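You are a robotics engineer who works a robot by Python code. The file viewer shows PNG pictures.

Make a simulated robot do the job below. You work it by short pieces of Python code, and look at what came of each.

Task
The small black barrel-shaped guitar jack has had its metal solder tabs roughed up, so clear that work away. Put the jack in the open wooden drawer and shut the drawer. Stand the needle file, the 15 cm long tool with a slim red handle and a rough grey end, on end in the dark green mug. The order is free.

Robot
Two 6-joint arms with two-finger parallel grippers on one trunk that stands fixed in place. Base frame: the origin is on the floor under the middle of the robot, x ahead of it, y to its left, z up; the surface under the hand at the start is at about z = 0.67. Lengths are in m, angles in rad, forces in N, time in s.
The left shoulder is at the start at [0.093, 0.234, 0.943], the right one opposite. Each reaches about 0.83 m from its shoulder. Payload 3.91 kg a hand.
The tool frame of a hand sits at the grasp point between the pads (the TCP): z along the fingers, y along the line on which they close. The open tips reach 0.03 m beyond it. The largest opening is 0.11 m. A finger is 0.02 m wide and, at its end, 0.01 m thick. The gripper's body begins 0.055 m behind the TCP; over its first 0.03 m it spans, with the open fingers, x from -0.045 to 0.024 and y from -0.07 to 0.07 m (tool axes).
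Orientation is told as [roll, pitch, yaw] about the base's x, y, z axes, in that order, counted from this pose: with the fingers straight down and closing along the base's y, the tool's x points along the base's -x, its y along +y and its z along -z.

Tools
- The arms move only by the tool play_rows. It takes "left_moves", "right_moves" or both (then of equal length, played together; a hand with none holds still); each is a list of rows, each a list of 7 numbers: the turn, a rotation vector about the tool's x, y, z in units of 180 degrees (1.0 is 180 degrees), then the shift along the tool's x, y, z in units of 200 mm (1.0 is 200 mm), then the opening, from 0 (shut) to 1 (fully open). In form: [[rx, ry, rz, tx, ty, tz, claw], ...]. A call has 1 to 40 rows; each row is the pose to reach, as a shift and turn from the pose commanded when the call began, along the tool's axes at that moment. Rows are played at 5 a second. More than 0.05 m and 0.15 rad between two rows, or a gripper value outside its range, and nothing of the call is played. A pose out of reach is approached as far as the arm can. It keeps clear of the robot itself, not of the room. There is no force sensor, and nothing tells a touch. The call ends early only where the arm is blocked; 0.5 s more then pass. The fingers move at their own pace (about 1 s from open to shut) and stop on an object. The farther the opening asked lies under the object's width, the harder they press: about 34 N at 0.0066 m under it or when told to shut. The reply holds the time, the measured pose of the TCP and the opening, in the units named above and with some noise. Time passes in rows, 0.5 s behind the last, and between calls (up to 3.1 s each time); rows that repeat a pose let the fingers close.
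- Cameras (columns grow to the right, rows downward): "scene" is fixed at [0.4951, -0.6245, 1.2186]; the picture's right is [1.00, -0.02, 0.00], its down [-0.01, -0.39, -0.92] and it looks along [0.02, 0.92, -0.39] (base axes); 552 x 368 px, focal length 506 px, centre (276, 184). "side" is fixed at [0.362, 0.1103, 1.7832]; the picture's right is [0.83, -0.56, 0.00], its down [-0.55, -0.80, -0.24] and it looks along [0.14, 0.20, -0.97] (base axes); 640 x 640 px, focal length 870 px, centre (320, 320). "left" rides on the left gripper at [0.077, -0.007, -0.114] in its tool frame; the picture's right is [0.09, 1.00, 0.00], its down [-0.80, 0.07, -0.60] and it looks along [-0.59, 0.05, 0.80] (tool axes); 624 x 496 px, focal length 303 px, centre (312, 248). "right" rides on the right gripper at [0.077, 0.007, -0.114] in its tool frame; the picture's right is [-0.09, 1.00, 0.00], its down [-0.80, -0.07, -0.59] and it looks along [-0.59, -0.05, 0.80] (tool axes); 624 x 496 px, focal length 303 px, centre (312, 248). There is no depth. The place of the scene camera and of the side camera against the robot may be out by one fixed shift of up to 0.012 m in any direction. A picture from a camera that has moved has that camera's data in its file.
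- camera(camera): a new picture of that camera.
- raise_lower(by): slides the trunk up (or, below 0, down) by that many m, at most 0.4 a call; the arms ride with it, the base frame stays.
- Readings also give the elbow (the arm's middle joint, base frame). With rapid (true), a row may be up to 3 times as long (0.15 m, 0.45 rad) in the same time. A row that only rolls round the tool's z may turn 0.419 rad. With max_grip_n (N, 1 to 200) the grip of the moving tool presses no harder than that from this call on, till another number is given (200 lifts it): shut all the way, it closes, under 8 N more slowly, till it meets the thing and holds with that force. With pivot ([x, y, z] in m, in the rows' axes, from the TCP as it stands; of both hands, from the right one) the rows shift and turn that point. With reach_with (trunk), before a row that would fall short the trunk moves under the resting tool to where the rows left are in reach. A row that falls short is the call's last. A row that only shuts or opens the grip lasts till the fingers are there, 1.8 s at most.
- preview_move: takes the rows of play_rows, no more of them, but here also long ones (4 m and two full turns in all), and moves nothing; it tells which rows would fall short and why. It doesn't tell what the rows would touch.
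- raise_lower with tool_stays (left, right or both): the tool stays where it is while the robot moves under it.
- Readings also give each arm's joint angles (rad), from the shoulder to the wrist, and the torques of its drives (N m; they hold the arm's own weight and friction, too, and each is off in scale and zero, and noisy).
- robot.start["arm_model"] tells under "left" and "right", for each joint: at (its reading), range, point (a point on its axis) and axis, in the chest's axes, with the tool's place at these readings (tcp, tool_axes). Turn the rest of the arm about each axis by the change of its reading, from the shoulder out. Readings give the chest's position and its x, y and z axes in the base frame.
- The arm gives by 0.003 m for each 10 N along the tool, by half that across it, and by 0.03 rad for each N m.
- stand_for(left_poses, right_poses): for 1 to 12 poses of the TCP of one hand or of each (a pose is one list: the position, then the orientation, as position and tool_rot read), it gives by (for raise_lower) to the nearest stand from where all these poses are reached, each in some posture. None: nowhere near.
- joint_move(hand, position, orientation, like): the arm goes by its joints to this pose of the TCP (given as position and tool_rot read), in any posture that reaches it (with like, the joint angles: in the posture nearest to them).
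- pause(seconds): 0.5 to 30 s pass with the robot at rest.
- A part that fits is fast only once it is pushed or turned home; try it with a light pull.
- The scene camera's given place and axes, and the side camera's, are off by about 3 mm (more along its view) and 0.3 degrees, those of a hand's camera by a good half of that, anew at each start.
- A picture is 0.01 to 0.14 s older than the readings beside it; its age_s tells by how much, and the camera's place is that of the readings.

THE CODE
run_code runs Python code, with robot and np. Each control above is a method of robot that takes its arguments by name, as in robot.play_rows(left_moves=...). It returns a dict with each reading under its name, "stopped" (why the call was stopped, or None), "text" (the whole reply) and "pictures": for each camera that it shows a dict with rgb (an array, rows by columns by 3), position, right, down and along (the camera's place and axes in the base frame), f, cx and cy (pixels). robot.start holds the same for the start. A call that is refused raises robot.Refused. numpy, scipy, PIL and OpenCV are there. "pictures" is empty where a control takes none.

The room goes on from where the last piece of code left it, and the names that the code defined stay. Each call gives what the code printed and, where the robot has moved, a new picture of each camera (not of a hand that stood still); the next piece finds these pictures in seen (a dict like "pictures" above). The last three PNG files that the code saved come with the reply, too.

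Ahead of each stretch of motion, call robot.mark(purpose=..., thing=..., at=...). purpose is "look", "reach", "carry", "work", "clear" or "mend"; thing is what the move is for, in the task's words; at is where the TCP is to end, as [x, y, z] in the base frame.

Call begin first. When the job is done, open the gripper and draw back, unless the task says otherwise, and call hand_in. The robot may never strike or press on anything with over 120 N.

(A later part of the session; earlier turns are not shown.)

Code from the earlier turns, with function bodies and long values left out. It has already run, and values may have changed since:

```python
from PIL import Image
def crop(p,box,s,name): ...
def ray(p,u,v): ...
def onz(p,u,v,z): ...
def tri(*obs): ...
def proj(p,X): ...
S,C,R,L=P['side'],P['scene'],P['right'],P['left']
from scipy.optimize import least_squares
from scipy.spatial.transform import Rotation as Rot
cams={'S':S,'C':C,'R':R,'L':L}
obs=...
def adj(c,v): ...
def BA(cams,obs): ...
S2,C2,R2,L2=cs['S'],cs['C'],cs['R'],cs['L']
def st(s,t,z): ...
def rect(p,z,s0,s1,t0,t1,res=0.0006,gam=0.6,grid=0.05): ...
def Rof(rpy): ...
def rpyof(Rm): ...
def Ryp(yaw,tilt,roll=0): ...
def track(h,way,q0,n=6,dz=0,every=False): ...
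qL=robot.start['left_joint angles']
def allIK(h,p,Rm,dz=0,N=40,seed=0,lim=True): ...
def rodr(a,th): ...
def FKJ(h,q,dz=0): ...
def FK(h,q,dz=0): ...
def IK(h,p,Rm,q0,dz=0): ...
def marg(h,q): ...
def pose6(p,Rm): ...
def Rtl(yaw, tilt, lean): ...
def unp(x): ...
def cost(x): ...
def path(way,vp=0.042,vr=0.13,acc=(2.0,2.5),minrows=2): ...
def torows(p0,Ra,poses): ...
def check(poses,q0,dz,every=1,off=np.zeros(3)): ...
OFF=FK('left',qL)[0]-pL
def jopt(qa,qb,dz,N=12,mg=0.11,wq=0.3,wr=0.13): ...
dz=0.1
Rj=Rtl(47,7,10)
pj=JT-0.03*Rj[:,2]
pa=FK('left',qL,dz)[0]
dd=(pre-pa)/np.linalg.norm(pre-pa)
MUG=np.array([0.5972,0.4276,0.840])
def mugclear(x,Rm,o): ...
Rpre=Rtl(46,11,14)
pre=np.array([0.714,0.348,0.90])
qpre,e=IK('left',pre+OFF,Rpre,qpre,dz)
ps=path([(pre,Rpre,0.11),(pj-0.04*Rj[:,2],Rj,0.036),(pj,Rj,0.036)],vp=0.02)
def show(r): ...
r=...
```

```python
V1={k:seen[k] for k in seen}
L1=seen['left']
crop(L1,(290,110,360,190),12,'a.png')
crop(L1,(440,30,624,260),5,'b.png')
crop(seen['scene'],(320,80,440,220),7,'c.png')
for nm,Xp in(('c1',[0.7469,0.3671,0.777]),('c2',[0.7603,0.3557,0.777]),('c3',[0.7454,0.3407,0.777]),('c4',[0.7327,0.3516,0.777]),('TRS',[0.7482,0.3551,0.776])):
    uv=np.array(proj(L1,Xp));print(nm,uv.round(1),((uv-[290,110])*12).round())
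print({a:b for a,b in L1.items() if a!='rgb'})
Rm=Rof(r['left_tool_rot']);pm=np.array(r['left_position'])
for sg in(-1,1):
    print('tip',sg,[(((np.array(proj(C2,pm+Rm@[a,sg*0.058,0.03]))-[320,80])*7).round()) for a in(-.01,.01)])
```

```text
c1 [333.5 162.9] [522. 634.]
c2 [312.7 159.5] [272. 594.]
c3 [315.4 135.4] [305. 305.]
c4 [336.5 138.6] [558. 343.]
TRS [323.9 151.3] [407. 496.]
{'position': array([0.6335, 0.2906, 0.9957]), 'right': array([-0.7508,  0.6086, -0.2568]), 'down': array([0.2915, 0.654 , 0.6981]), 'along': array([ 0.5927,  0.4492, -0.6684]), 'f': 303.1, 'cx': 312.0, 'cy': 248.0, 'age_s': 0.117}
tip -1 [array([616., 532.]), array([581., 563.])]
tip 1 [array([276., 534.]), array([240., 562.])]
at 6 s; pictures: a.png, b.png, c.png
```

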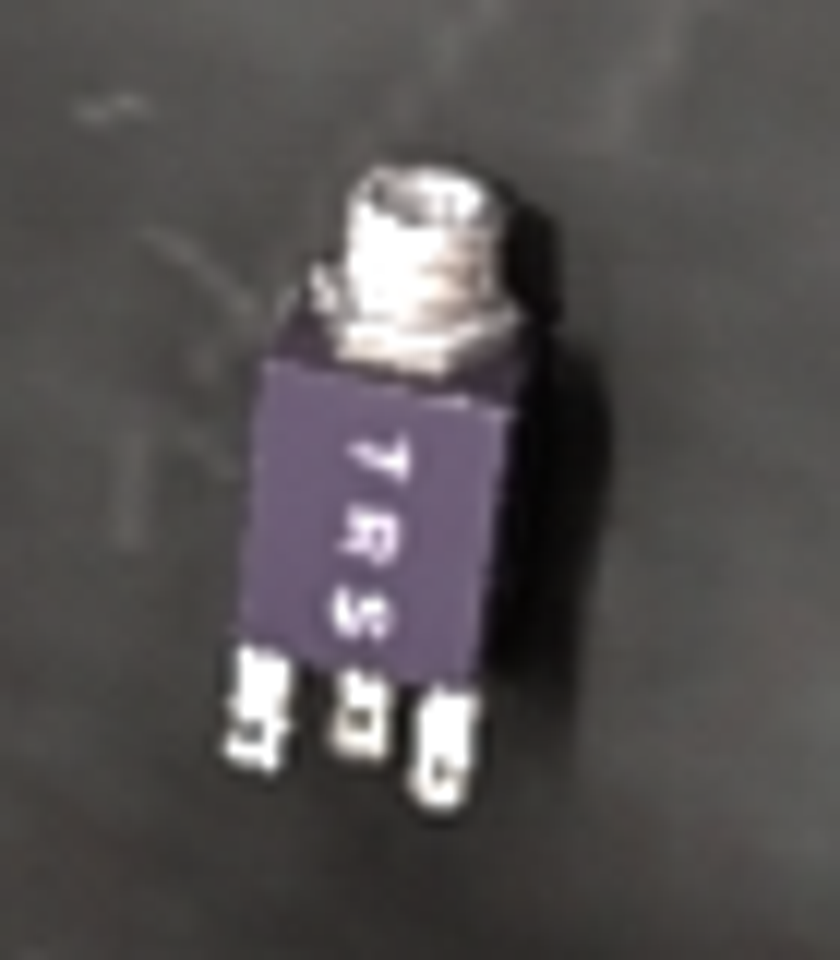

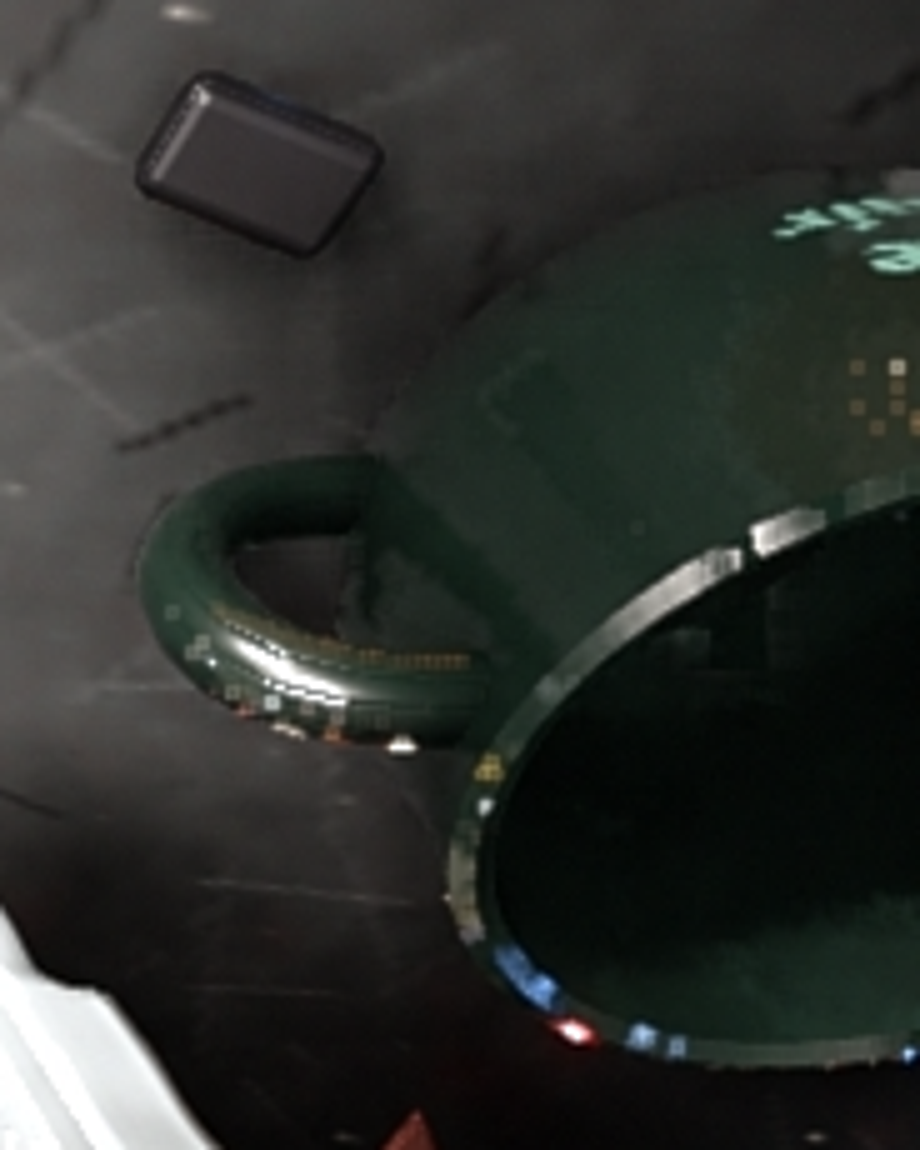

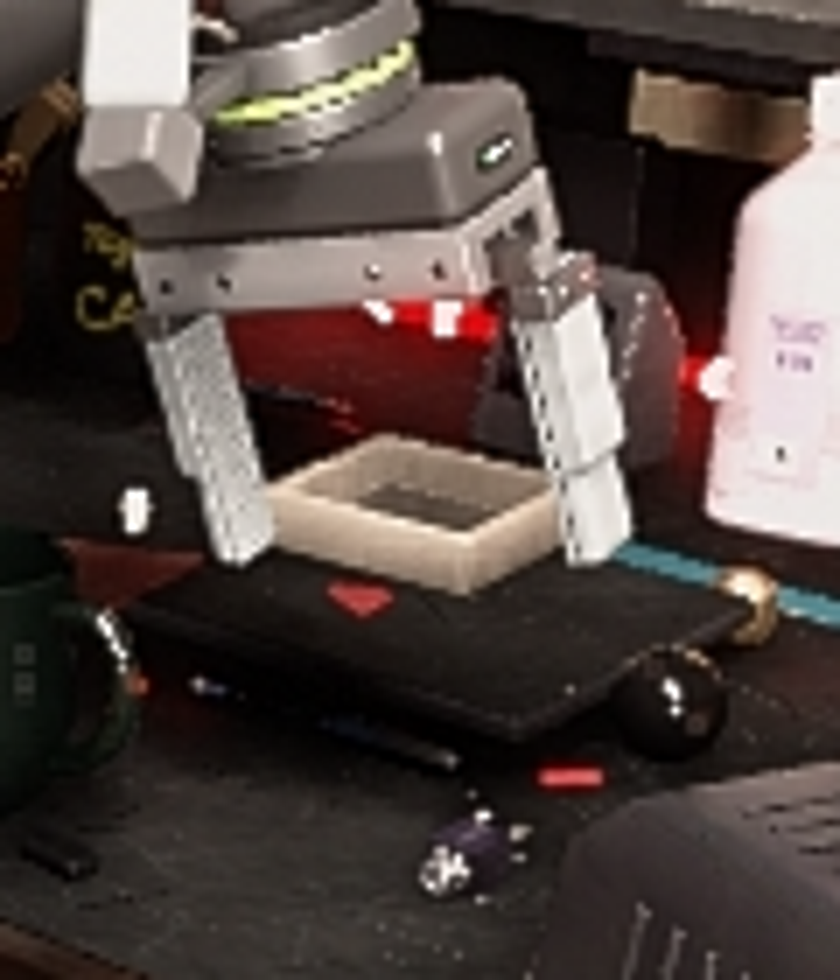

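```python
def incam(p,pos,rpy):
    Rm=Rof(rpy);c=dict(p);c['position']=Rm.T@(p['position']-np.array(pos))
    for k in('right','down','along'): c[k]=Rm.T@p[k]
    return c
Lt=incam(L1,r['left_position'],r['left_tool_rot']);Rt=incam(R,robot.start['right_position'],robot.start['right_tool_rot'])
print(Lt['position'],Lt['along'],Rt['position'],Rt['along'])
for c in(Lt,Rt):
    print([np.round(proj(c,[a,sg*0.055,0.03]),1) for sg in(-1,1) for a in(0.008,-0.008)])
im=Image.new('RGB',(1200,1200))
for i,(p,b) in enumerate(((L,(160,165,220,225)),(L1,(390,185,450,245)),(R,(170,180,230,240)),(R,(400,165,460,225)))):
    im.paste(Image.fromarray(p['rgb']).crop(b).resize((600,600),Image.BICUBIC),((i%2)*600,(i//2)*600))
im.save('a.png')
crop(L1,(200,0,460,260),5,'b.png')
crop(S,(400,100,560,290),7,'c.png')
```

```text
[ 0.07626506 -0.00591821 -0.11410638] [-0.5905303   0.05423488  0.80508698] [ 0.07824569  0.00752894 -0.11505133] [-0.59261164 -0.04991416  0.8039667 ]
[array([203.1, 180.6]), array([206.7, 208.4]), array([415.2, 197.8]), array([406.9, 223.6])]
[array([206. , 199.7]), array([214.3, 225.2]), array([415.3, 183.3]), array([411.9, 210.5])]
at 6 s; pictures: a.png, b.png, c.png
```

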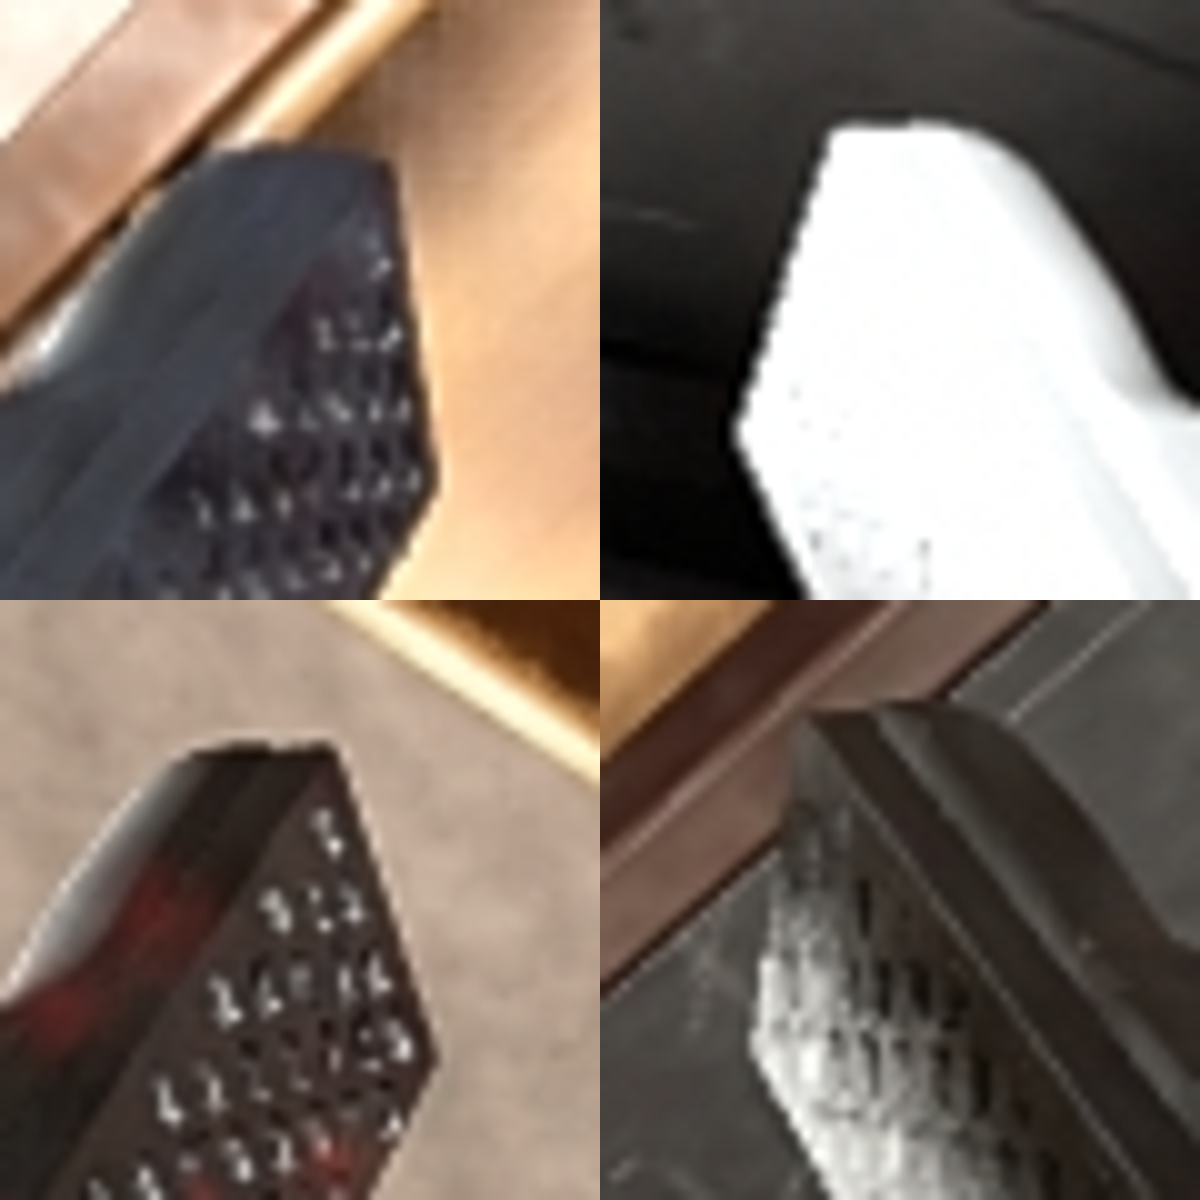

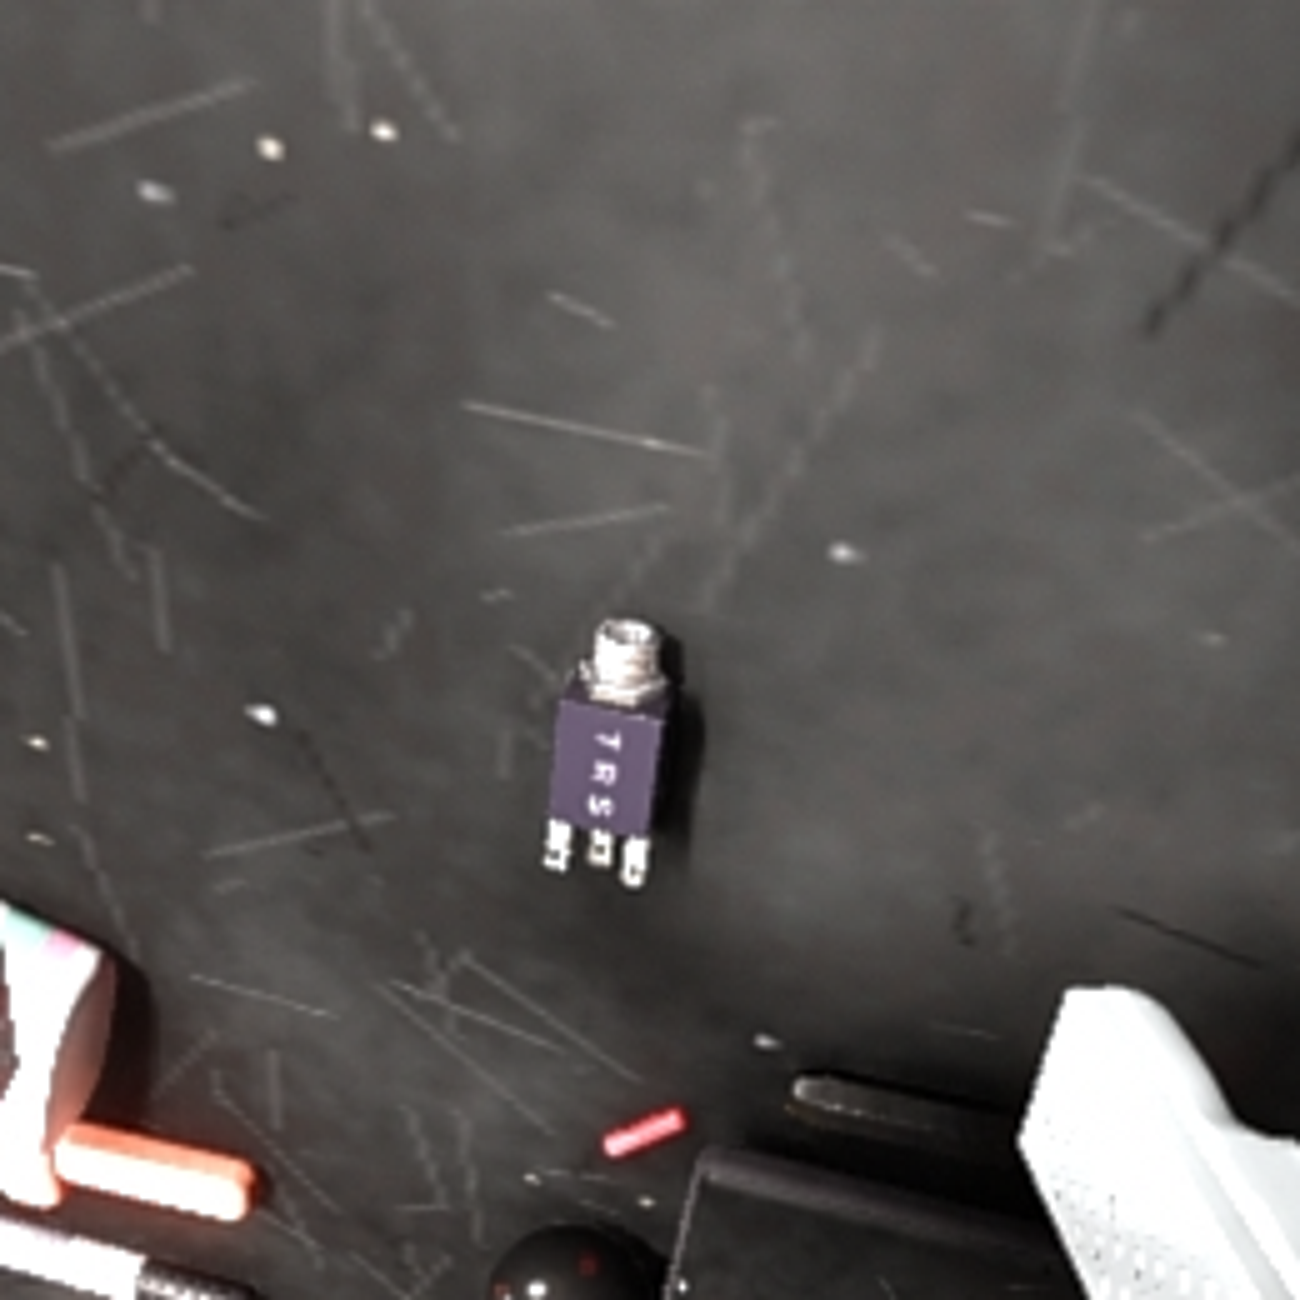

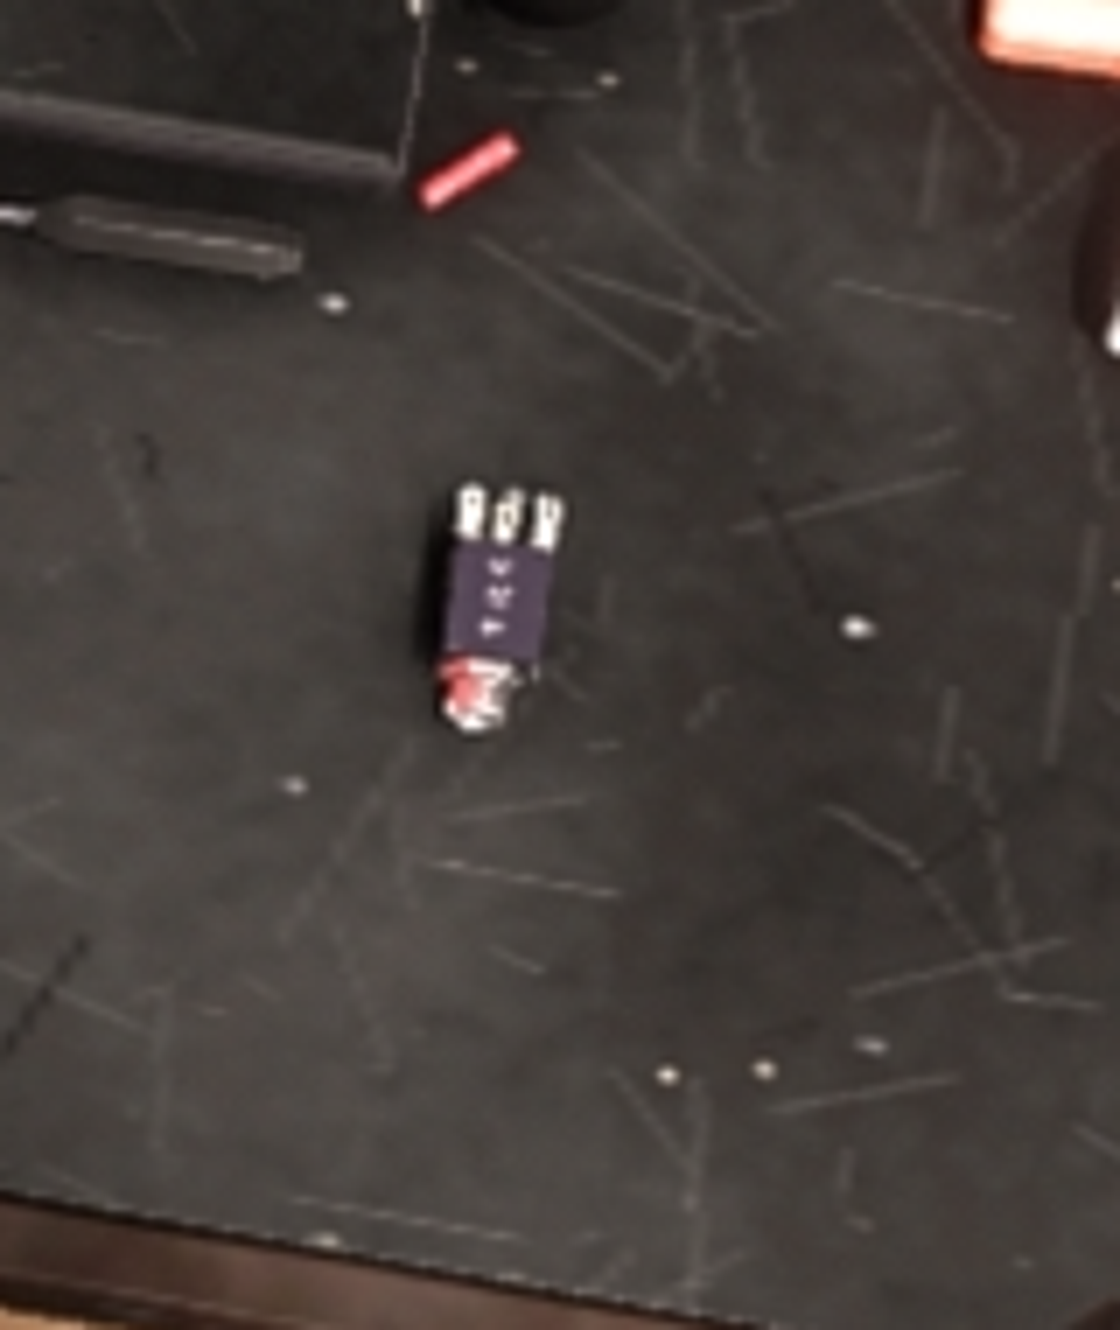

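```python
obs2={k:dict(v) for k,v in obs.items()}
obs2['red']['L1']=(329,226.6)
obs2.update({
's1':dict(L1=(368.6,110.4),S=(441.9,212.1),R=(502.3,191.8)),
's2':dict(L1=(252.4,142.8),S=(522.4,189.6)),
's3':dict(L1=(276.6,26.2),S=(495.3,253.6),C=(384.4,224.4),R=(375.7,249.7)),
's4':dict(L1=(254,29.6),S=(509.1,252.7),C=(393,226.4)),
's5':dict(L1=(353,208.2),S=(447.6,143.1),R=(543,228.3),C=(387.3,193.4)),
's6':dict(L1=(477.2,32.6),S=(393.5,247.5),R=(518.5,129.3)),
'jT':dict(L1=(321.7,148.1),S=(470.1,189.8),R=(499.7,225.9)),
'jR':dict(L1=(320.7,154.4),S=(471.3,185),R=(501.9,228.6)),
'c1':dict(L1=(329.2,167.1),S=(465,177.5)),'c2':dict(L1=(309.8,163.8),S=(479.1,178.9)),
'c3':dict(L1=(312.1,139.8),S=(476.8,194.6)),'c4':dict(L1=(332.7,144.2),S=(463.2,193.2),R=(503.1,219.7)),
})
cams2=dict(cams);cams2['L1']=L1
def nomcam(sg):
    al=np.array([-0.5915,0.0531*sg,0.8045]);ri=np.array([0.0883*sg,0.9961,0]);dn=np.cross(al,ri)
    return dict(position=np.array([0.077,-0.007*sg,-0.114]),right=ri,down=dn,along=al,f=303.1,cx=312.,cy=248.)
pads={'L':[(199,181.5),(204,213.5),(413.2,197.7),(403.4,228.2)],'R':[(203.3,194.3),(214,226.3),(420.2,176.2),(415,208.8)]}
def mount(c,v):
    B=np.array([c['right'],c['down'],c['along']]).T
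    return adj(c,np.r_[B@v[:3],B@v[3:]])
def BA2(cams,obs,flat=()):
    ck=list(cams);pk=list(obs);n0=3+12+3
    X0=np.array([tri(*[(cams[c],*uv) for c,uv in obs[k].items()])[0] for k in pk])
    def unpack(x):
        cs={}
        for i,c in enumerate(ck):
            v=x[n0+6*i:n0+6+6*i].copy()
            if c in('S','C'): v[:3]+=x[:3];cs[c]=adj(cams[c],v)
            else: cs[c]=mount(adj(cams[c],v),x[3:9] if c[0]=='L' else x[9:15])
        return cs,x[n0+6*len(ck):].reshape(-1,3)
    def res(x):
        cs,X=unpack(x);r=list(x[:3]/0.006)
        for m in(x[3:9],x[9:15]): r+=list(m[:3]/0.0017)+list(m[3:]/0.003)
        r+=[x[15]/0.001,x[16]/0.001,x[17]/0.002]
        for h,sg,m in(('L',1,x[3:9]),('R',-1,x[9:15])):
            c=mount(nomcam(sg),m);k=0
            for y in(-1,1):
                for a in(1,-1):
                    r+=list((np.array(proj(c,[a*(0.01+x[15]),y*(0.055+x[16]),0.03+x[17]]))-pads[h][k])/0.7);k+=1
        for i,c in enumerate(ck):
            v=x[n0+6*i:n0+6+6*i];fx=c in('S','C')
            r+=list(v[:3]/(0.003 if fx else 0.0008))+list(v[3:]/(0.004 if fx else 0.002))
        for k,Xk in zip(pk,X):
            for c,uv in obs[k].items(): r+=list((np.array(proj(cs[c],Xk))-uv)/0.5)
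        zs=np.array([X[pk.index(k)][2] for k in flat]);r+=list((zs-zs.mean())/0.0004)
        return np.array(r)
    s=least_squares(res,np.r_[np.zeros(n0+6*len(ck)),X0.ravel()],loss='soft_l1',x_scale=0.001,max_nfev=40)
    cs,X=unpack(s.x);print('shift',s.x[:3].round(4),'mL',s.x[3:9].round(4),'mR',s.x[9:15].round(4),'pad',s.x[15:18].round(4),'rms',np.sqrt(np.mean(s.fun**2)))
    for i,c in enumerate(ck): print(c,s.x[n0+6*i:n0+6+6*i].round(4))
    return cs,dict(zip(pk,X)),s.x[3:9]
cs,X,mL=BA2(cams2,obs2,flat=['s1','s2','s3','s4','s5','s6'])
for k in X: print(k,X[k].round(4))
S2,C2=cs['S'],cs['C']
print(np.mean([X[k] for k in('c1','c2','c3','c4')],0))
```

```text
shift [-0.0056  0.0032  0.0009] mL [ 0.0029 -0.0007 -0.0008  0.0007  0.0002  0.0033] mR [ 0.0001  0.0008  0.0012 -0.0002  0.0005  0.0017] pad [-0.0004  0.0006  0.0002] rms 8.537700402249644
S [-0.0008  0.0014 -0.0005 -0.002   0.0007  0.0002]
C [-0.0003 -0.0005  0.0008  0.0008 -0.0053  0.0025]
R [-0.      0.0004 -0.0003  0.0005  0.0002  0.0005]
L [-0.0001 -0.0001  0.0003  0.0003  0.0004 -0.0006]
L1 [ 0.0002 -0.0003 -0.     -0.0001 -0.0004 -0.0004]
aBL [0.4877 0.4417 0.6769]
aBR [0.5585 0.3643 0.6748]
aFR [0.4799 0.2934 0.6747]
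aFL [0.4098 0.3709 0.6748]
bBL [0.5885 0.3358 0.6763]
bBR [0.6643 0.2642 0.6758]
bFR [0.5904 0.1872 0.6759]
bFL [0.5153 0.2601 0.6744]
cBL [0.6884 0.2293 0.6761]
cBR [0.7693 0.1624 0.6757]
cFR [0.702  0.0837 0.6745]
cFL [0.6215 0.1495 0.6739]
kb [0.5326 0.1209 0.6843]
dLF [0.2373 0.28   0.7344]
dLB [0.2477 0.291  0.7327]
dRF [ 0.6226 -0.1063  0.7305]
dRB [ 0.6322 -0.0938  0.7331]
knL [0.2835 0.2061 0.6971]
ftip [0.4154 0.6793 0.7623]
cab [0.2214 0.6752 0.6402]
red [0.7997 0.4301 0.762 ]
blk [0.6251 0.3682 0.7639]
s1 [0.7036 0.3521 0.7595]
s2 [0.8053 0.3192 0.7595]
s3 [0.7262 0.2707 0.7594]
s4 [0.7407 0.2623 0.7594]
s5 [0.7651 0.4235 0.7594]
s6 [0.6264 0.3486 0.7595]
jT [0.7447 0.3524 0.7757]
jR [0.7494 0.3567 0.7751]
c1 [0.7476 0.3679 0.7796]
c2 [0.7618 0.3578 0.7768]
c3 [0.7478 0.343  0.7747]
c4 [0.7352 0.3543 0.7756]
[0.74810947 0.35575238 0.77665842]
at 6 s; pictures: none, as the robot has not moved
```

```python
for k in obs2:
    for c,uv in obs2[k].items():
        e=np.array(proj(cs[c],X[k]))-uv
        if np.linalg.norm(e)>0.9: print(k,c,e.round(1))
```

```text
cab L [0.7 0.6]
s3 R [ 58.3 -37.4]
at 6 s; pictures: none, as the robot has not moved
```

```python
del obs2['s3']['R']
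cs,X,mL=BA2(cams2,obs2,flat=['s1','s2','s3','s4','s5','s6'])
S2,C2=cs['S'],cs['C']
for k in('s1','jT','jR','ftip','dLF','dRF','aFL','kb'): print(k,X[k].round(4))
cc=np.array([onz(cs['L1'],*obs2[k]['L1'],X['jR'][2]) for k in('c1','c2','c3','c4')]);print(cc.round(4),cc.mean(0))
ax=(cc[0]+cc[1]-cc[2]-cc[3])/2;wd=(cc[0]+cc[3]-cc[1]-cc[2])/2
print('axis',np.degrees(np.arctan2(ax[1],ax[0])),np.linalg.norm(ax),'width',np.degrees(np.arctan2(wd[1],wd[0]))-90,np.linalg.norm(wd))
CH=np.array(r['chest position'])-[0,0,0.1];CA=np.array(r['chest axes']).T
qn=np.array(r['left_joint angles']);OFF=FK('left',qn,0.1)[0]-np.array(r['left_position']);print(OFF)
cur=(pre.copy(),Rpre.copy(),0.11)
Rj=Rtl(46.5,7,10);JT=np.r_[cc.mean(0)[:2],0.7668];pj=JT-0.03*Rj[:,2]
ps=path([cur,(pj-0.045*Rj[:,2],Rj,0.038),(pj,Rj,0.036)],vp=0.018,acc=(2,4))
check(ps,qn,0.1,off=OFF);print([round(o,3) for _,_,o in ps])
print(robot.preview_move(left_moves=torows(cur[0],cur[1],ps))['text'])
```

```text
shift [-0.0056  0.0037  0.0008] mL [ 0.0029 -0.0007 -0.0008  0.0004  0.0001  0.0036] mR [ 0.0001  0.0009  0.0012 -0.0001  0.0008  0.0017] pad [-0.0004  0.0005  0.0001] rms 0.4645574119580735
S [-0.0007  0.0014 -0.0006 -0.0024  0.0007  0.0003]
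C [-0.0003 -0.0005  0.0008  0.0008 -0.0056  0.0026]
R [-0.      0.0003 -0.0002  0.0005  0.0002  0.0005]
L [-0.0001 -0.0001  0.0003  0.0003  0.0003 -0.0005]
L1 [ 0.0001 -0.0002 -0.0001  0.0001 -0.0004 -0.0005]
s1 [0.7035 0.3522 0.7597]
jT [0.7446 0.3525 0.7758]
jR [0.7494 0.3567 0.7752]
ftip [0.4155 0.679  0.7626]
dLF [0.2374 0.2801 0.7345]
dRF [ 0.6225 -0.106   0.7312]
aFL [0.4099 0.3709 0.675 ]
kb [0.5326 0.121  0.6846]
[[0.75   0.3695 0.7752]
 [0.7626 0.3585 0.7752]
 [0.7475 0.343  0.7752]
 [0.7355 0.3548 0.7752]] [0.74889721 0.35643655 0.77519912]
axis 45.45158370246531 0.021156387154274363 width 47.28233068951937 0.016742701825222202
[-0.00263944 -0.00143924  0.00454485]
0 [0.715 0.349 0.897] [ 1.09  0.5   1.06 -2.68  1.88 -2.28] m 0.13  elb [0.41 0.35 0.93] wr [0.66 0.35 1.08]
1 [0.719 0.352 0.886] [ 1.1   0.49  1.   -2.69  1.86 -2.3 ] m 0.15  elb [0.41 0.35 0.94] wr [0.67 0.36 1.07]
2 [0.724 0.355 0.871] [ 1.12  0.49  0.92 -2.71  1.82 -2.33] m 0.16  elb [0.41 0.34 0.94] wr [0.68 0.36 1.06]
3 [0.729 0.358 0.857] [ 1.13  0.48  0.85 -2.72  1.79 -2.36] m 0.14  elb [0.41 0.34 0.94] wr [0.68 0.36 1.05]
4 [0.733 0.359 0.842] [ 1.13  0.47  0.79 -2.73  1.74 -2.37] m 0.13  elb [0.42 0.34 0.94] wr [0.69 0.36 1.03]
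5 [0.736 0.359 0.827] [ 1.13  0.46  0.75 -2.74  1.7  -2.38] m 0.12  elb [0.42 0.33 0.94] wr [0.69 0.36 1.02]
6 [0.739 0.358 0.813] [ 1.12  0.45  0.71 -2.75  1.66 -2.39] m 0.12  elb [0.42 0.33 0.94] wr [0.7  0.36 1.  ]
7 [0.741 0.358 0.804] [ 1.12  0.44  0.68 -2.75  1.63 -2.4 ] m 0.11  elb [0.42 0.33 0.94] wr [0.7  0.36 0.99]
8 [0.742 0.358 0.798] [ 1.12  0.44  0.66 -2.75  1.61 -2.4 ] m 0.11  elb [0.42 0.33 0.93] wr [0.7  0.36 0.99]
9 [0.743 0.357 0.796] [ 1.12  0.44  0.66 -2.75  1.61 -2.41] m 0.11  elb [0.42 0.33 0.93] wr [0.7  0.36 0.99]
worst 0.109
[0.106, 0.093, 0.075, 0.058, 0.04, 0.037, 0.037, 0.036, 0.036, 0.036]
every row is in reach
at 6 s; pictures: scene, side
```

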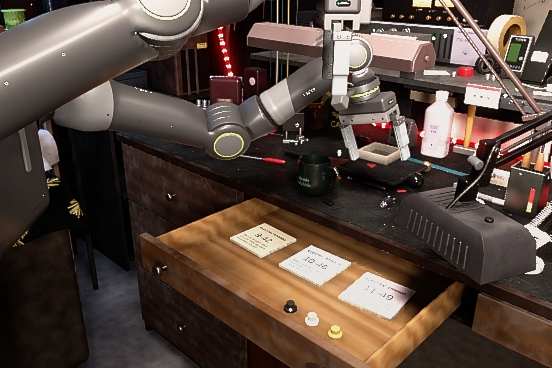

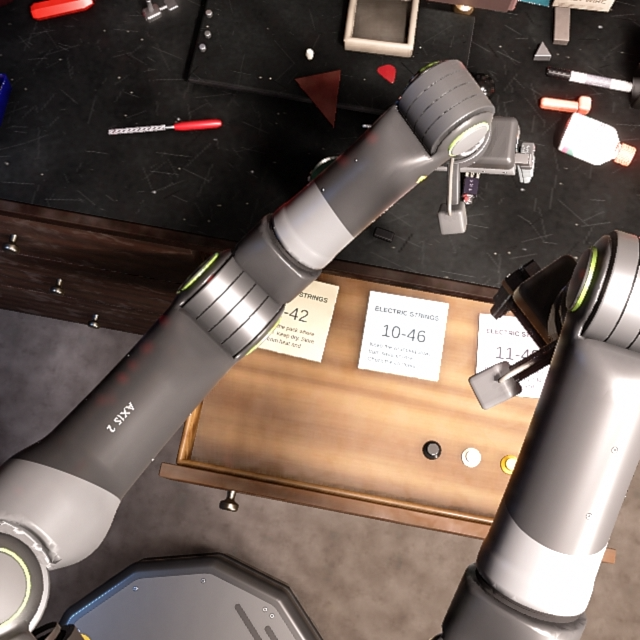

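```python
def play(ps,**kw):
    global cur,r
    r=robot.play_rows(left_moves=torows(cur[0],cur[1],ps),**kw);cur=(np.array(ps[-1][0]),ps[-1][1],ps[-1][2]);show(r)
    print('err',(np.array(r['left_position'])-cur[0]).round(4),Rot.from_matrix(Rof(r['left_tool_rot'])@cur[1].T).as_rotvec().round(3))
    return r
ps=[(p,Rm,o) for (p,Rm,_),o in zip(ps,[0.085,0.06,0.04]+[0.033]*20)]
robot.mark(purpose='reach',thing='guitar jack',at=[float(x) for x in pj])
play(ps);
```

```text
{'stopped': None, 't': 8.0, 'left_position': [0.7455, 0.3593, 0.7961], 'left_tool_rot': [-0.179, -0.12, 0.833], 'left_opening': 0.0332, 'left_joint angles': [1.124, 0.438, 0.0, 0.646, -2.752, 1.593, -2.409], 'left_joint torques': [20.05, 6.92, -0.01, 5.7, 0.04, -0.23, -0.06], 'chest position': [0.0058, 0.0025, 1.0372]}
err [ 0.0029  0.002  -0.    ] [-0.002 -0.002 -0.   ]
at 8 s; pictures: scene, left, side
```

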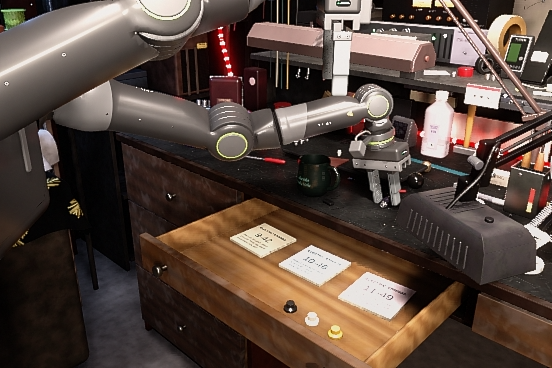

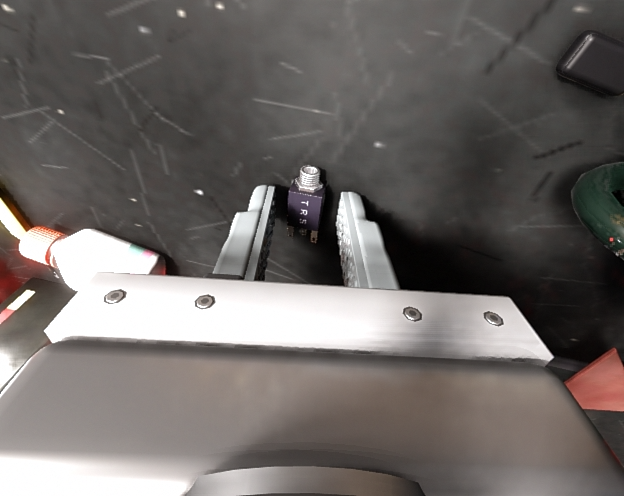

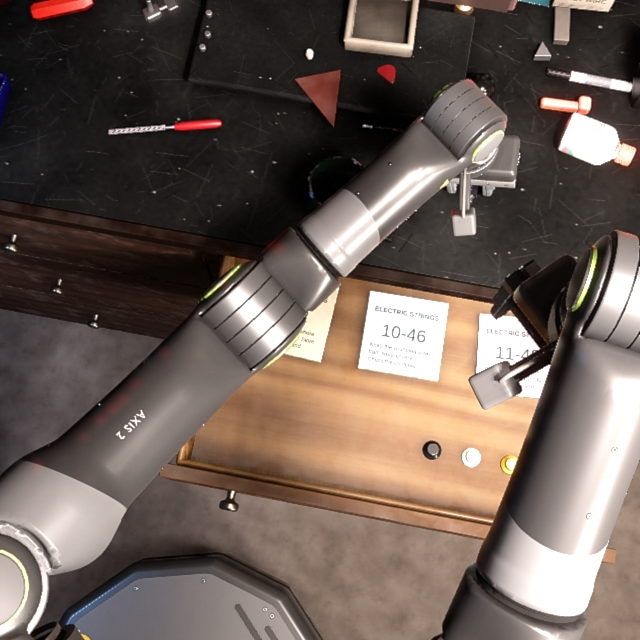

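```python
Lg=mount(seen['left'],mL)
crop(Lg,(230,140,390,300),7,'a.png')
Rm=Rof(r['left_tool_rot']);pm=np.array(r['left_position'])
for c in cc: print(((np.array(proj(Lg,c))-[230,140])*7).round(),(Rm.T@(c-pm)).round(4))
```

```text
[617. 627.] [-0.008   0.0074  0.021 ]
[404. 594.] [-0.0083 -0.0091  0.0241]
[418. 356.] [ 0.0131 -0.0087  0.0214]
[652. 401.] [0.0125 0.0078 0.0185]
at 8 s; pictures: a.png
```

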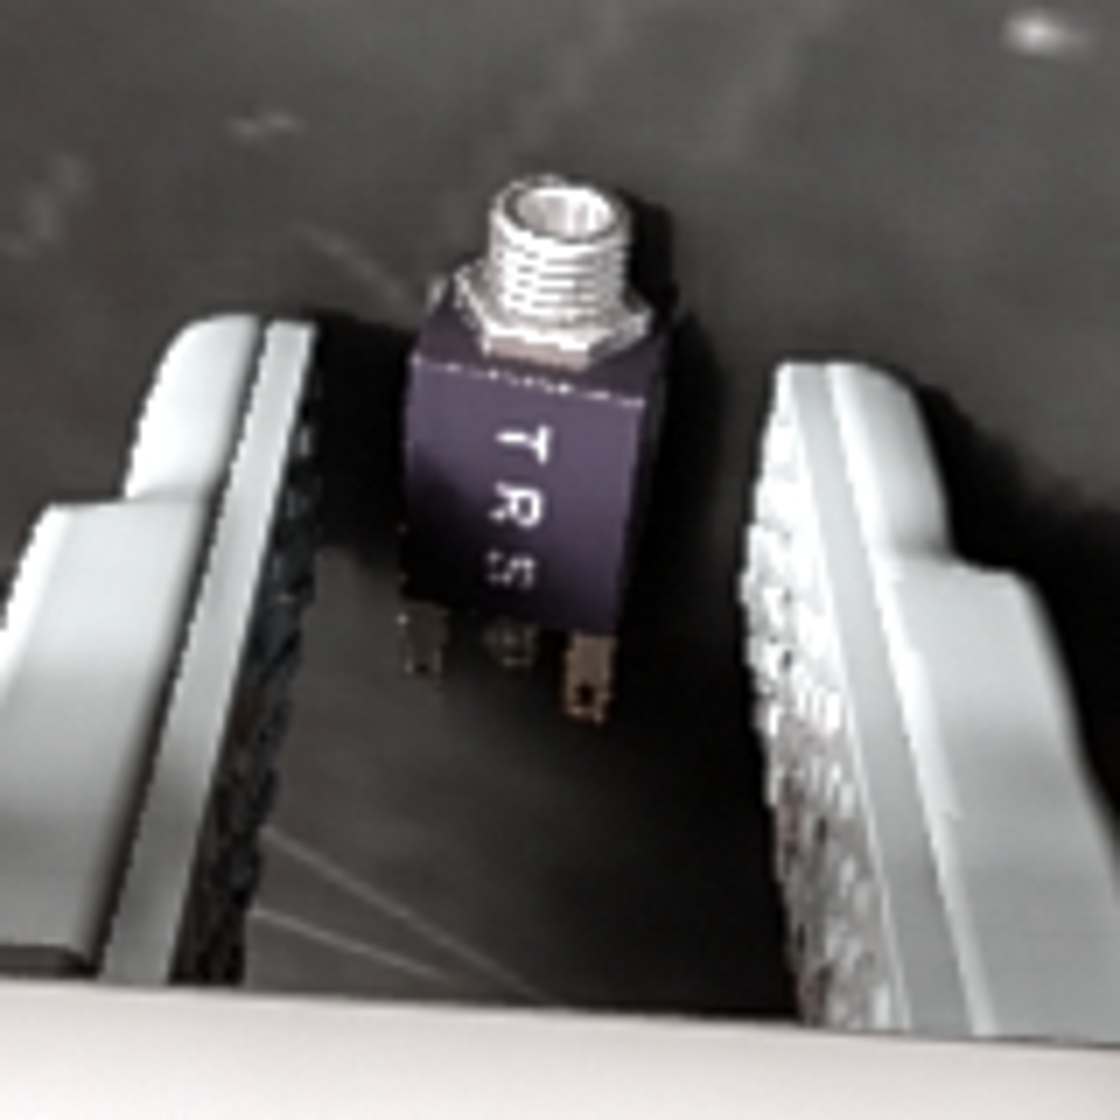

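```python
play([(cur[0],cur[1],0.0)],max_grip_n=12)
if 0.011<r['left_opening']<0.021:
    Gj=robot.camera(camera='left')['pictures']['left'];crop(Gj,(230,140,390,300),6,'a.png')
    robot.mark(purpose='carry',thing='guitar jack',at=[float(x) for x in st(0.11,0.48,0.705)])
    r=robot.raise_lower(by=0.1);show(r)
    crop(robot.camera(camera='left')['pictures']['left'],(230,140,390,300),6,'b.png')
```

```text
{'stopped': None, 't': 10.0, 'left_position': [0.7459, 0.3592, 0.7966], 'left_tool_rot': [-0.173, -0.115, 0.832], 'left_opening': 0.0176, 'left_joint angles': [1.138, 0.436, 0.0, 0.62, -2.758, 1.59, -2.416], 'left_joint torques': [19.49, 6.55, 0.02, 5.33, -0.02, -0.28, -0.07], 'chest position': [0.0056, 0.0024, 1.0376]}
err [0.0033 0.0019 0.0005] [-0.002  0.006 -0.001]
{'stopped': None, 't': 11.7, 'left_position': [0.7451, 0.3587, 0.8956], 'left_tool_rot': [-0.177, -0.119, 0.833], 'left_opening': 0.017, 'left_joint angles': [1.126, 0.436, 0.0, 0.646, -2.754, 1.593, -2.41], 'left_joint torques': [20.04, 7.76, -0.01, 5.96, 0.12, -0.12, 0.01], 'chest position': [0.0069, 0.0022, 1.1359]}
at 12 s; pictures: scene, right, left, side, a.png, b.png
```

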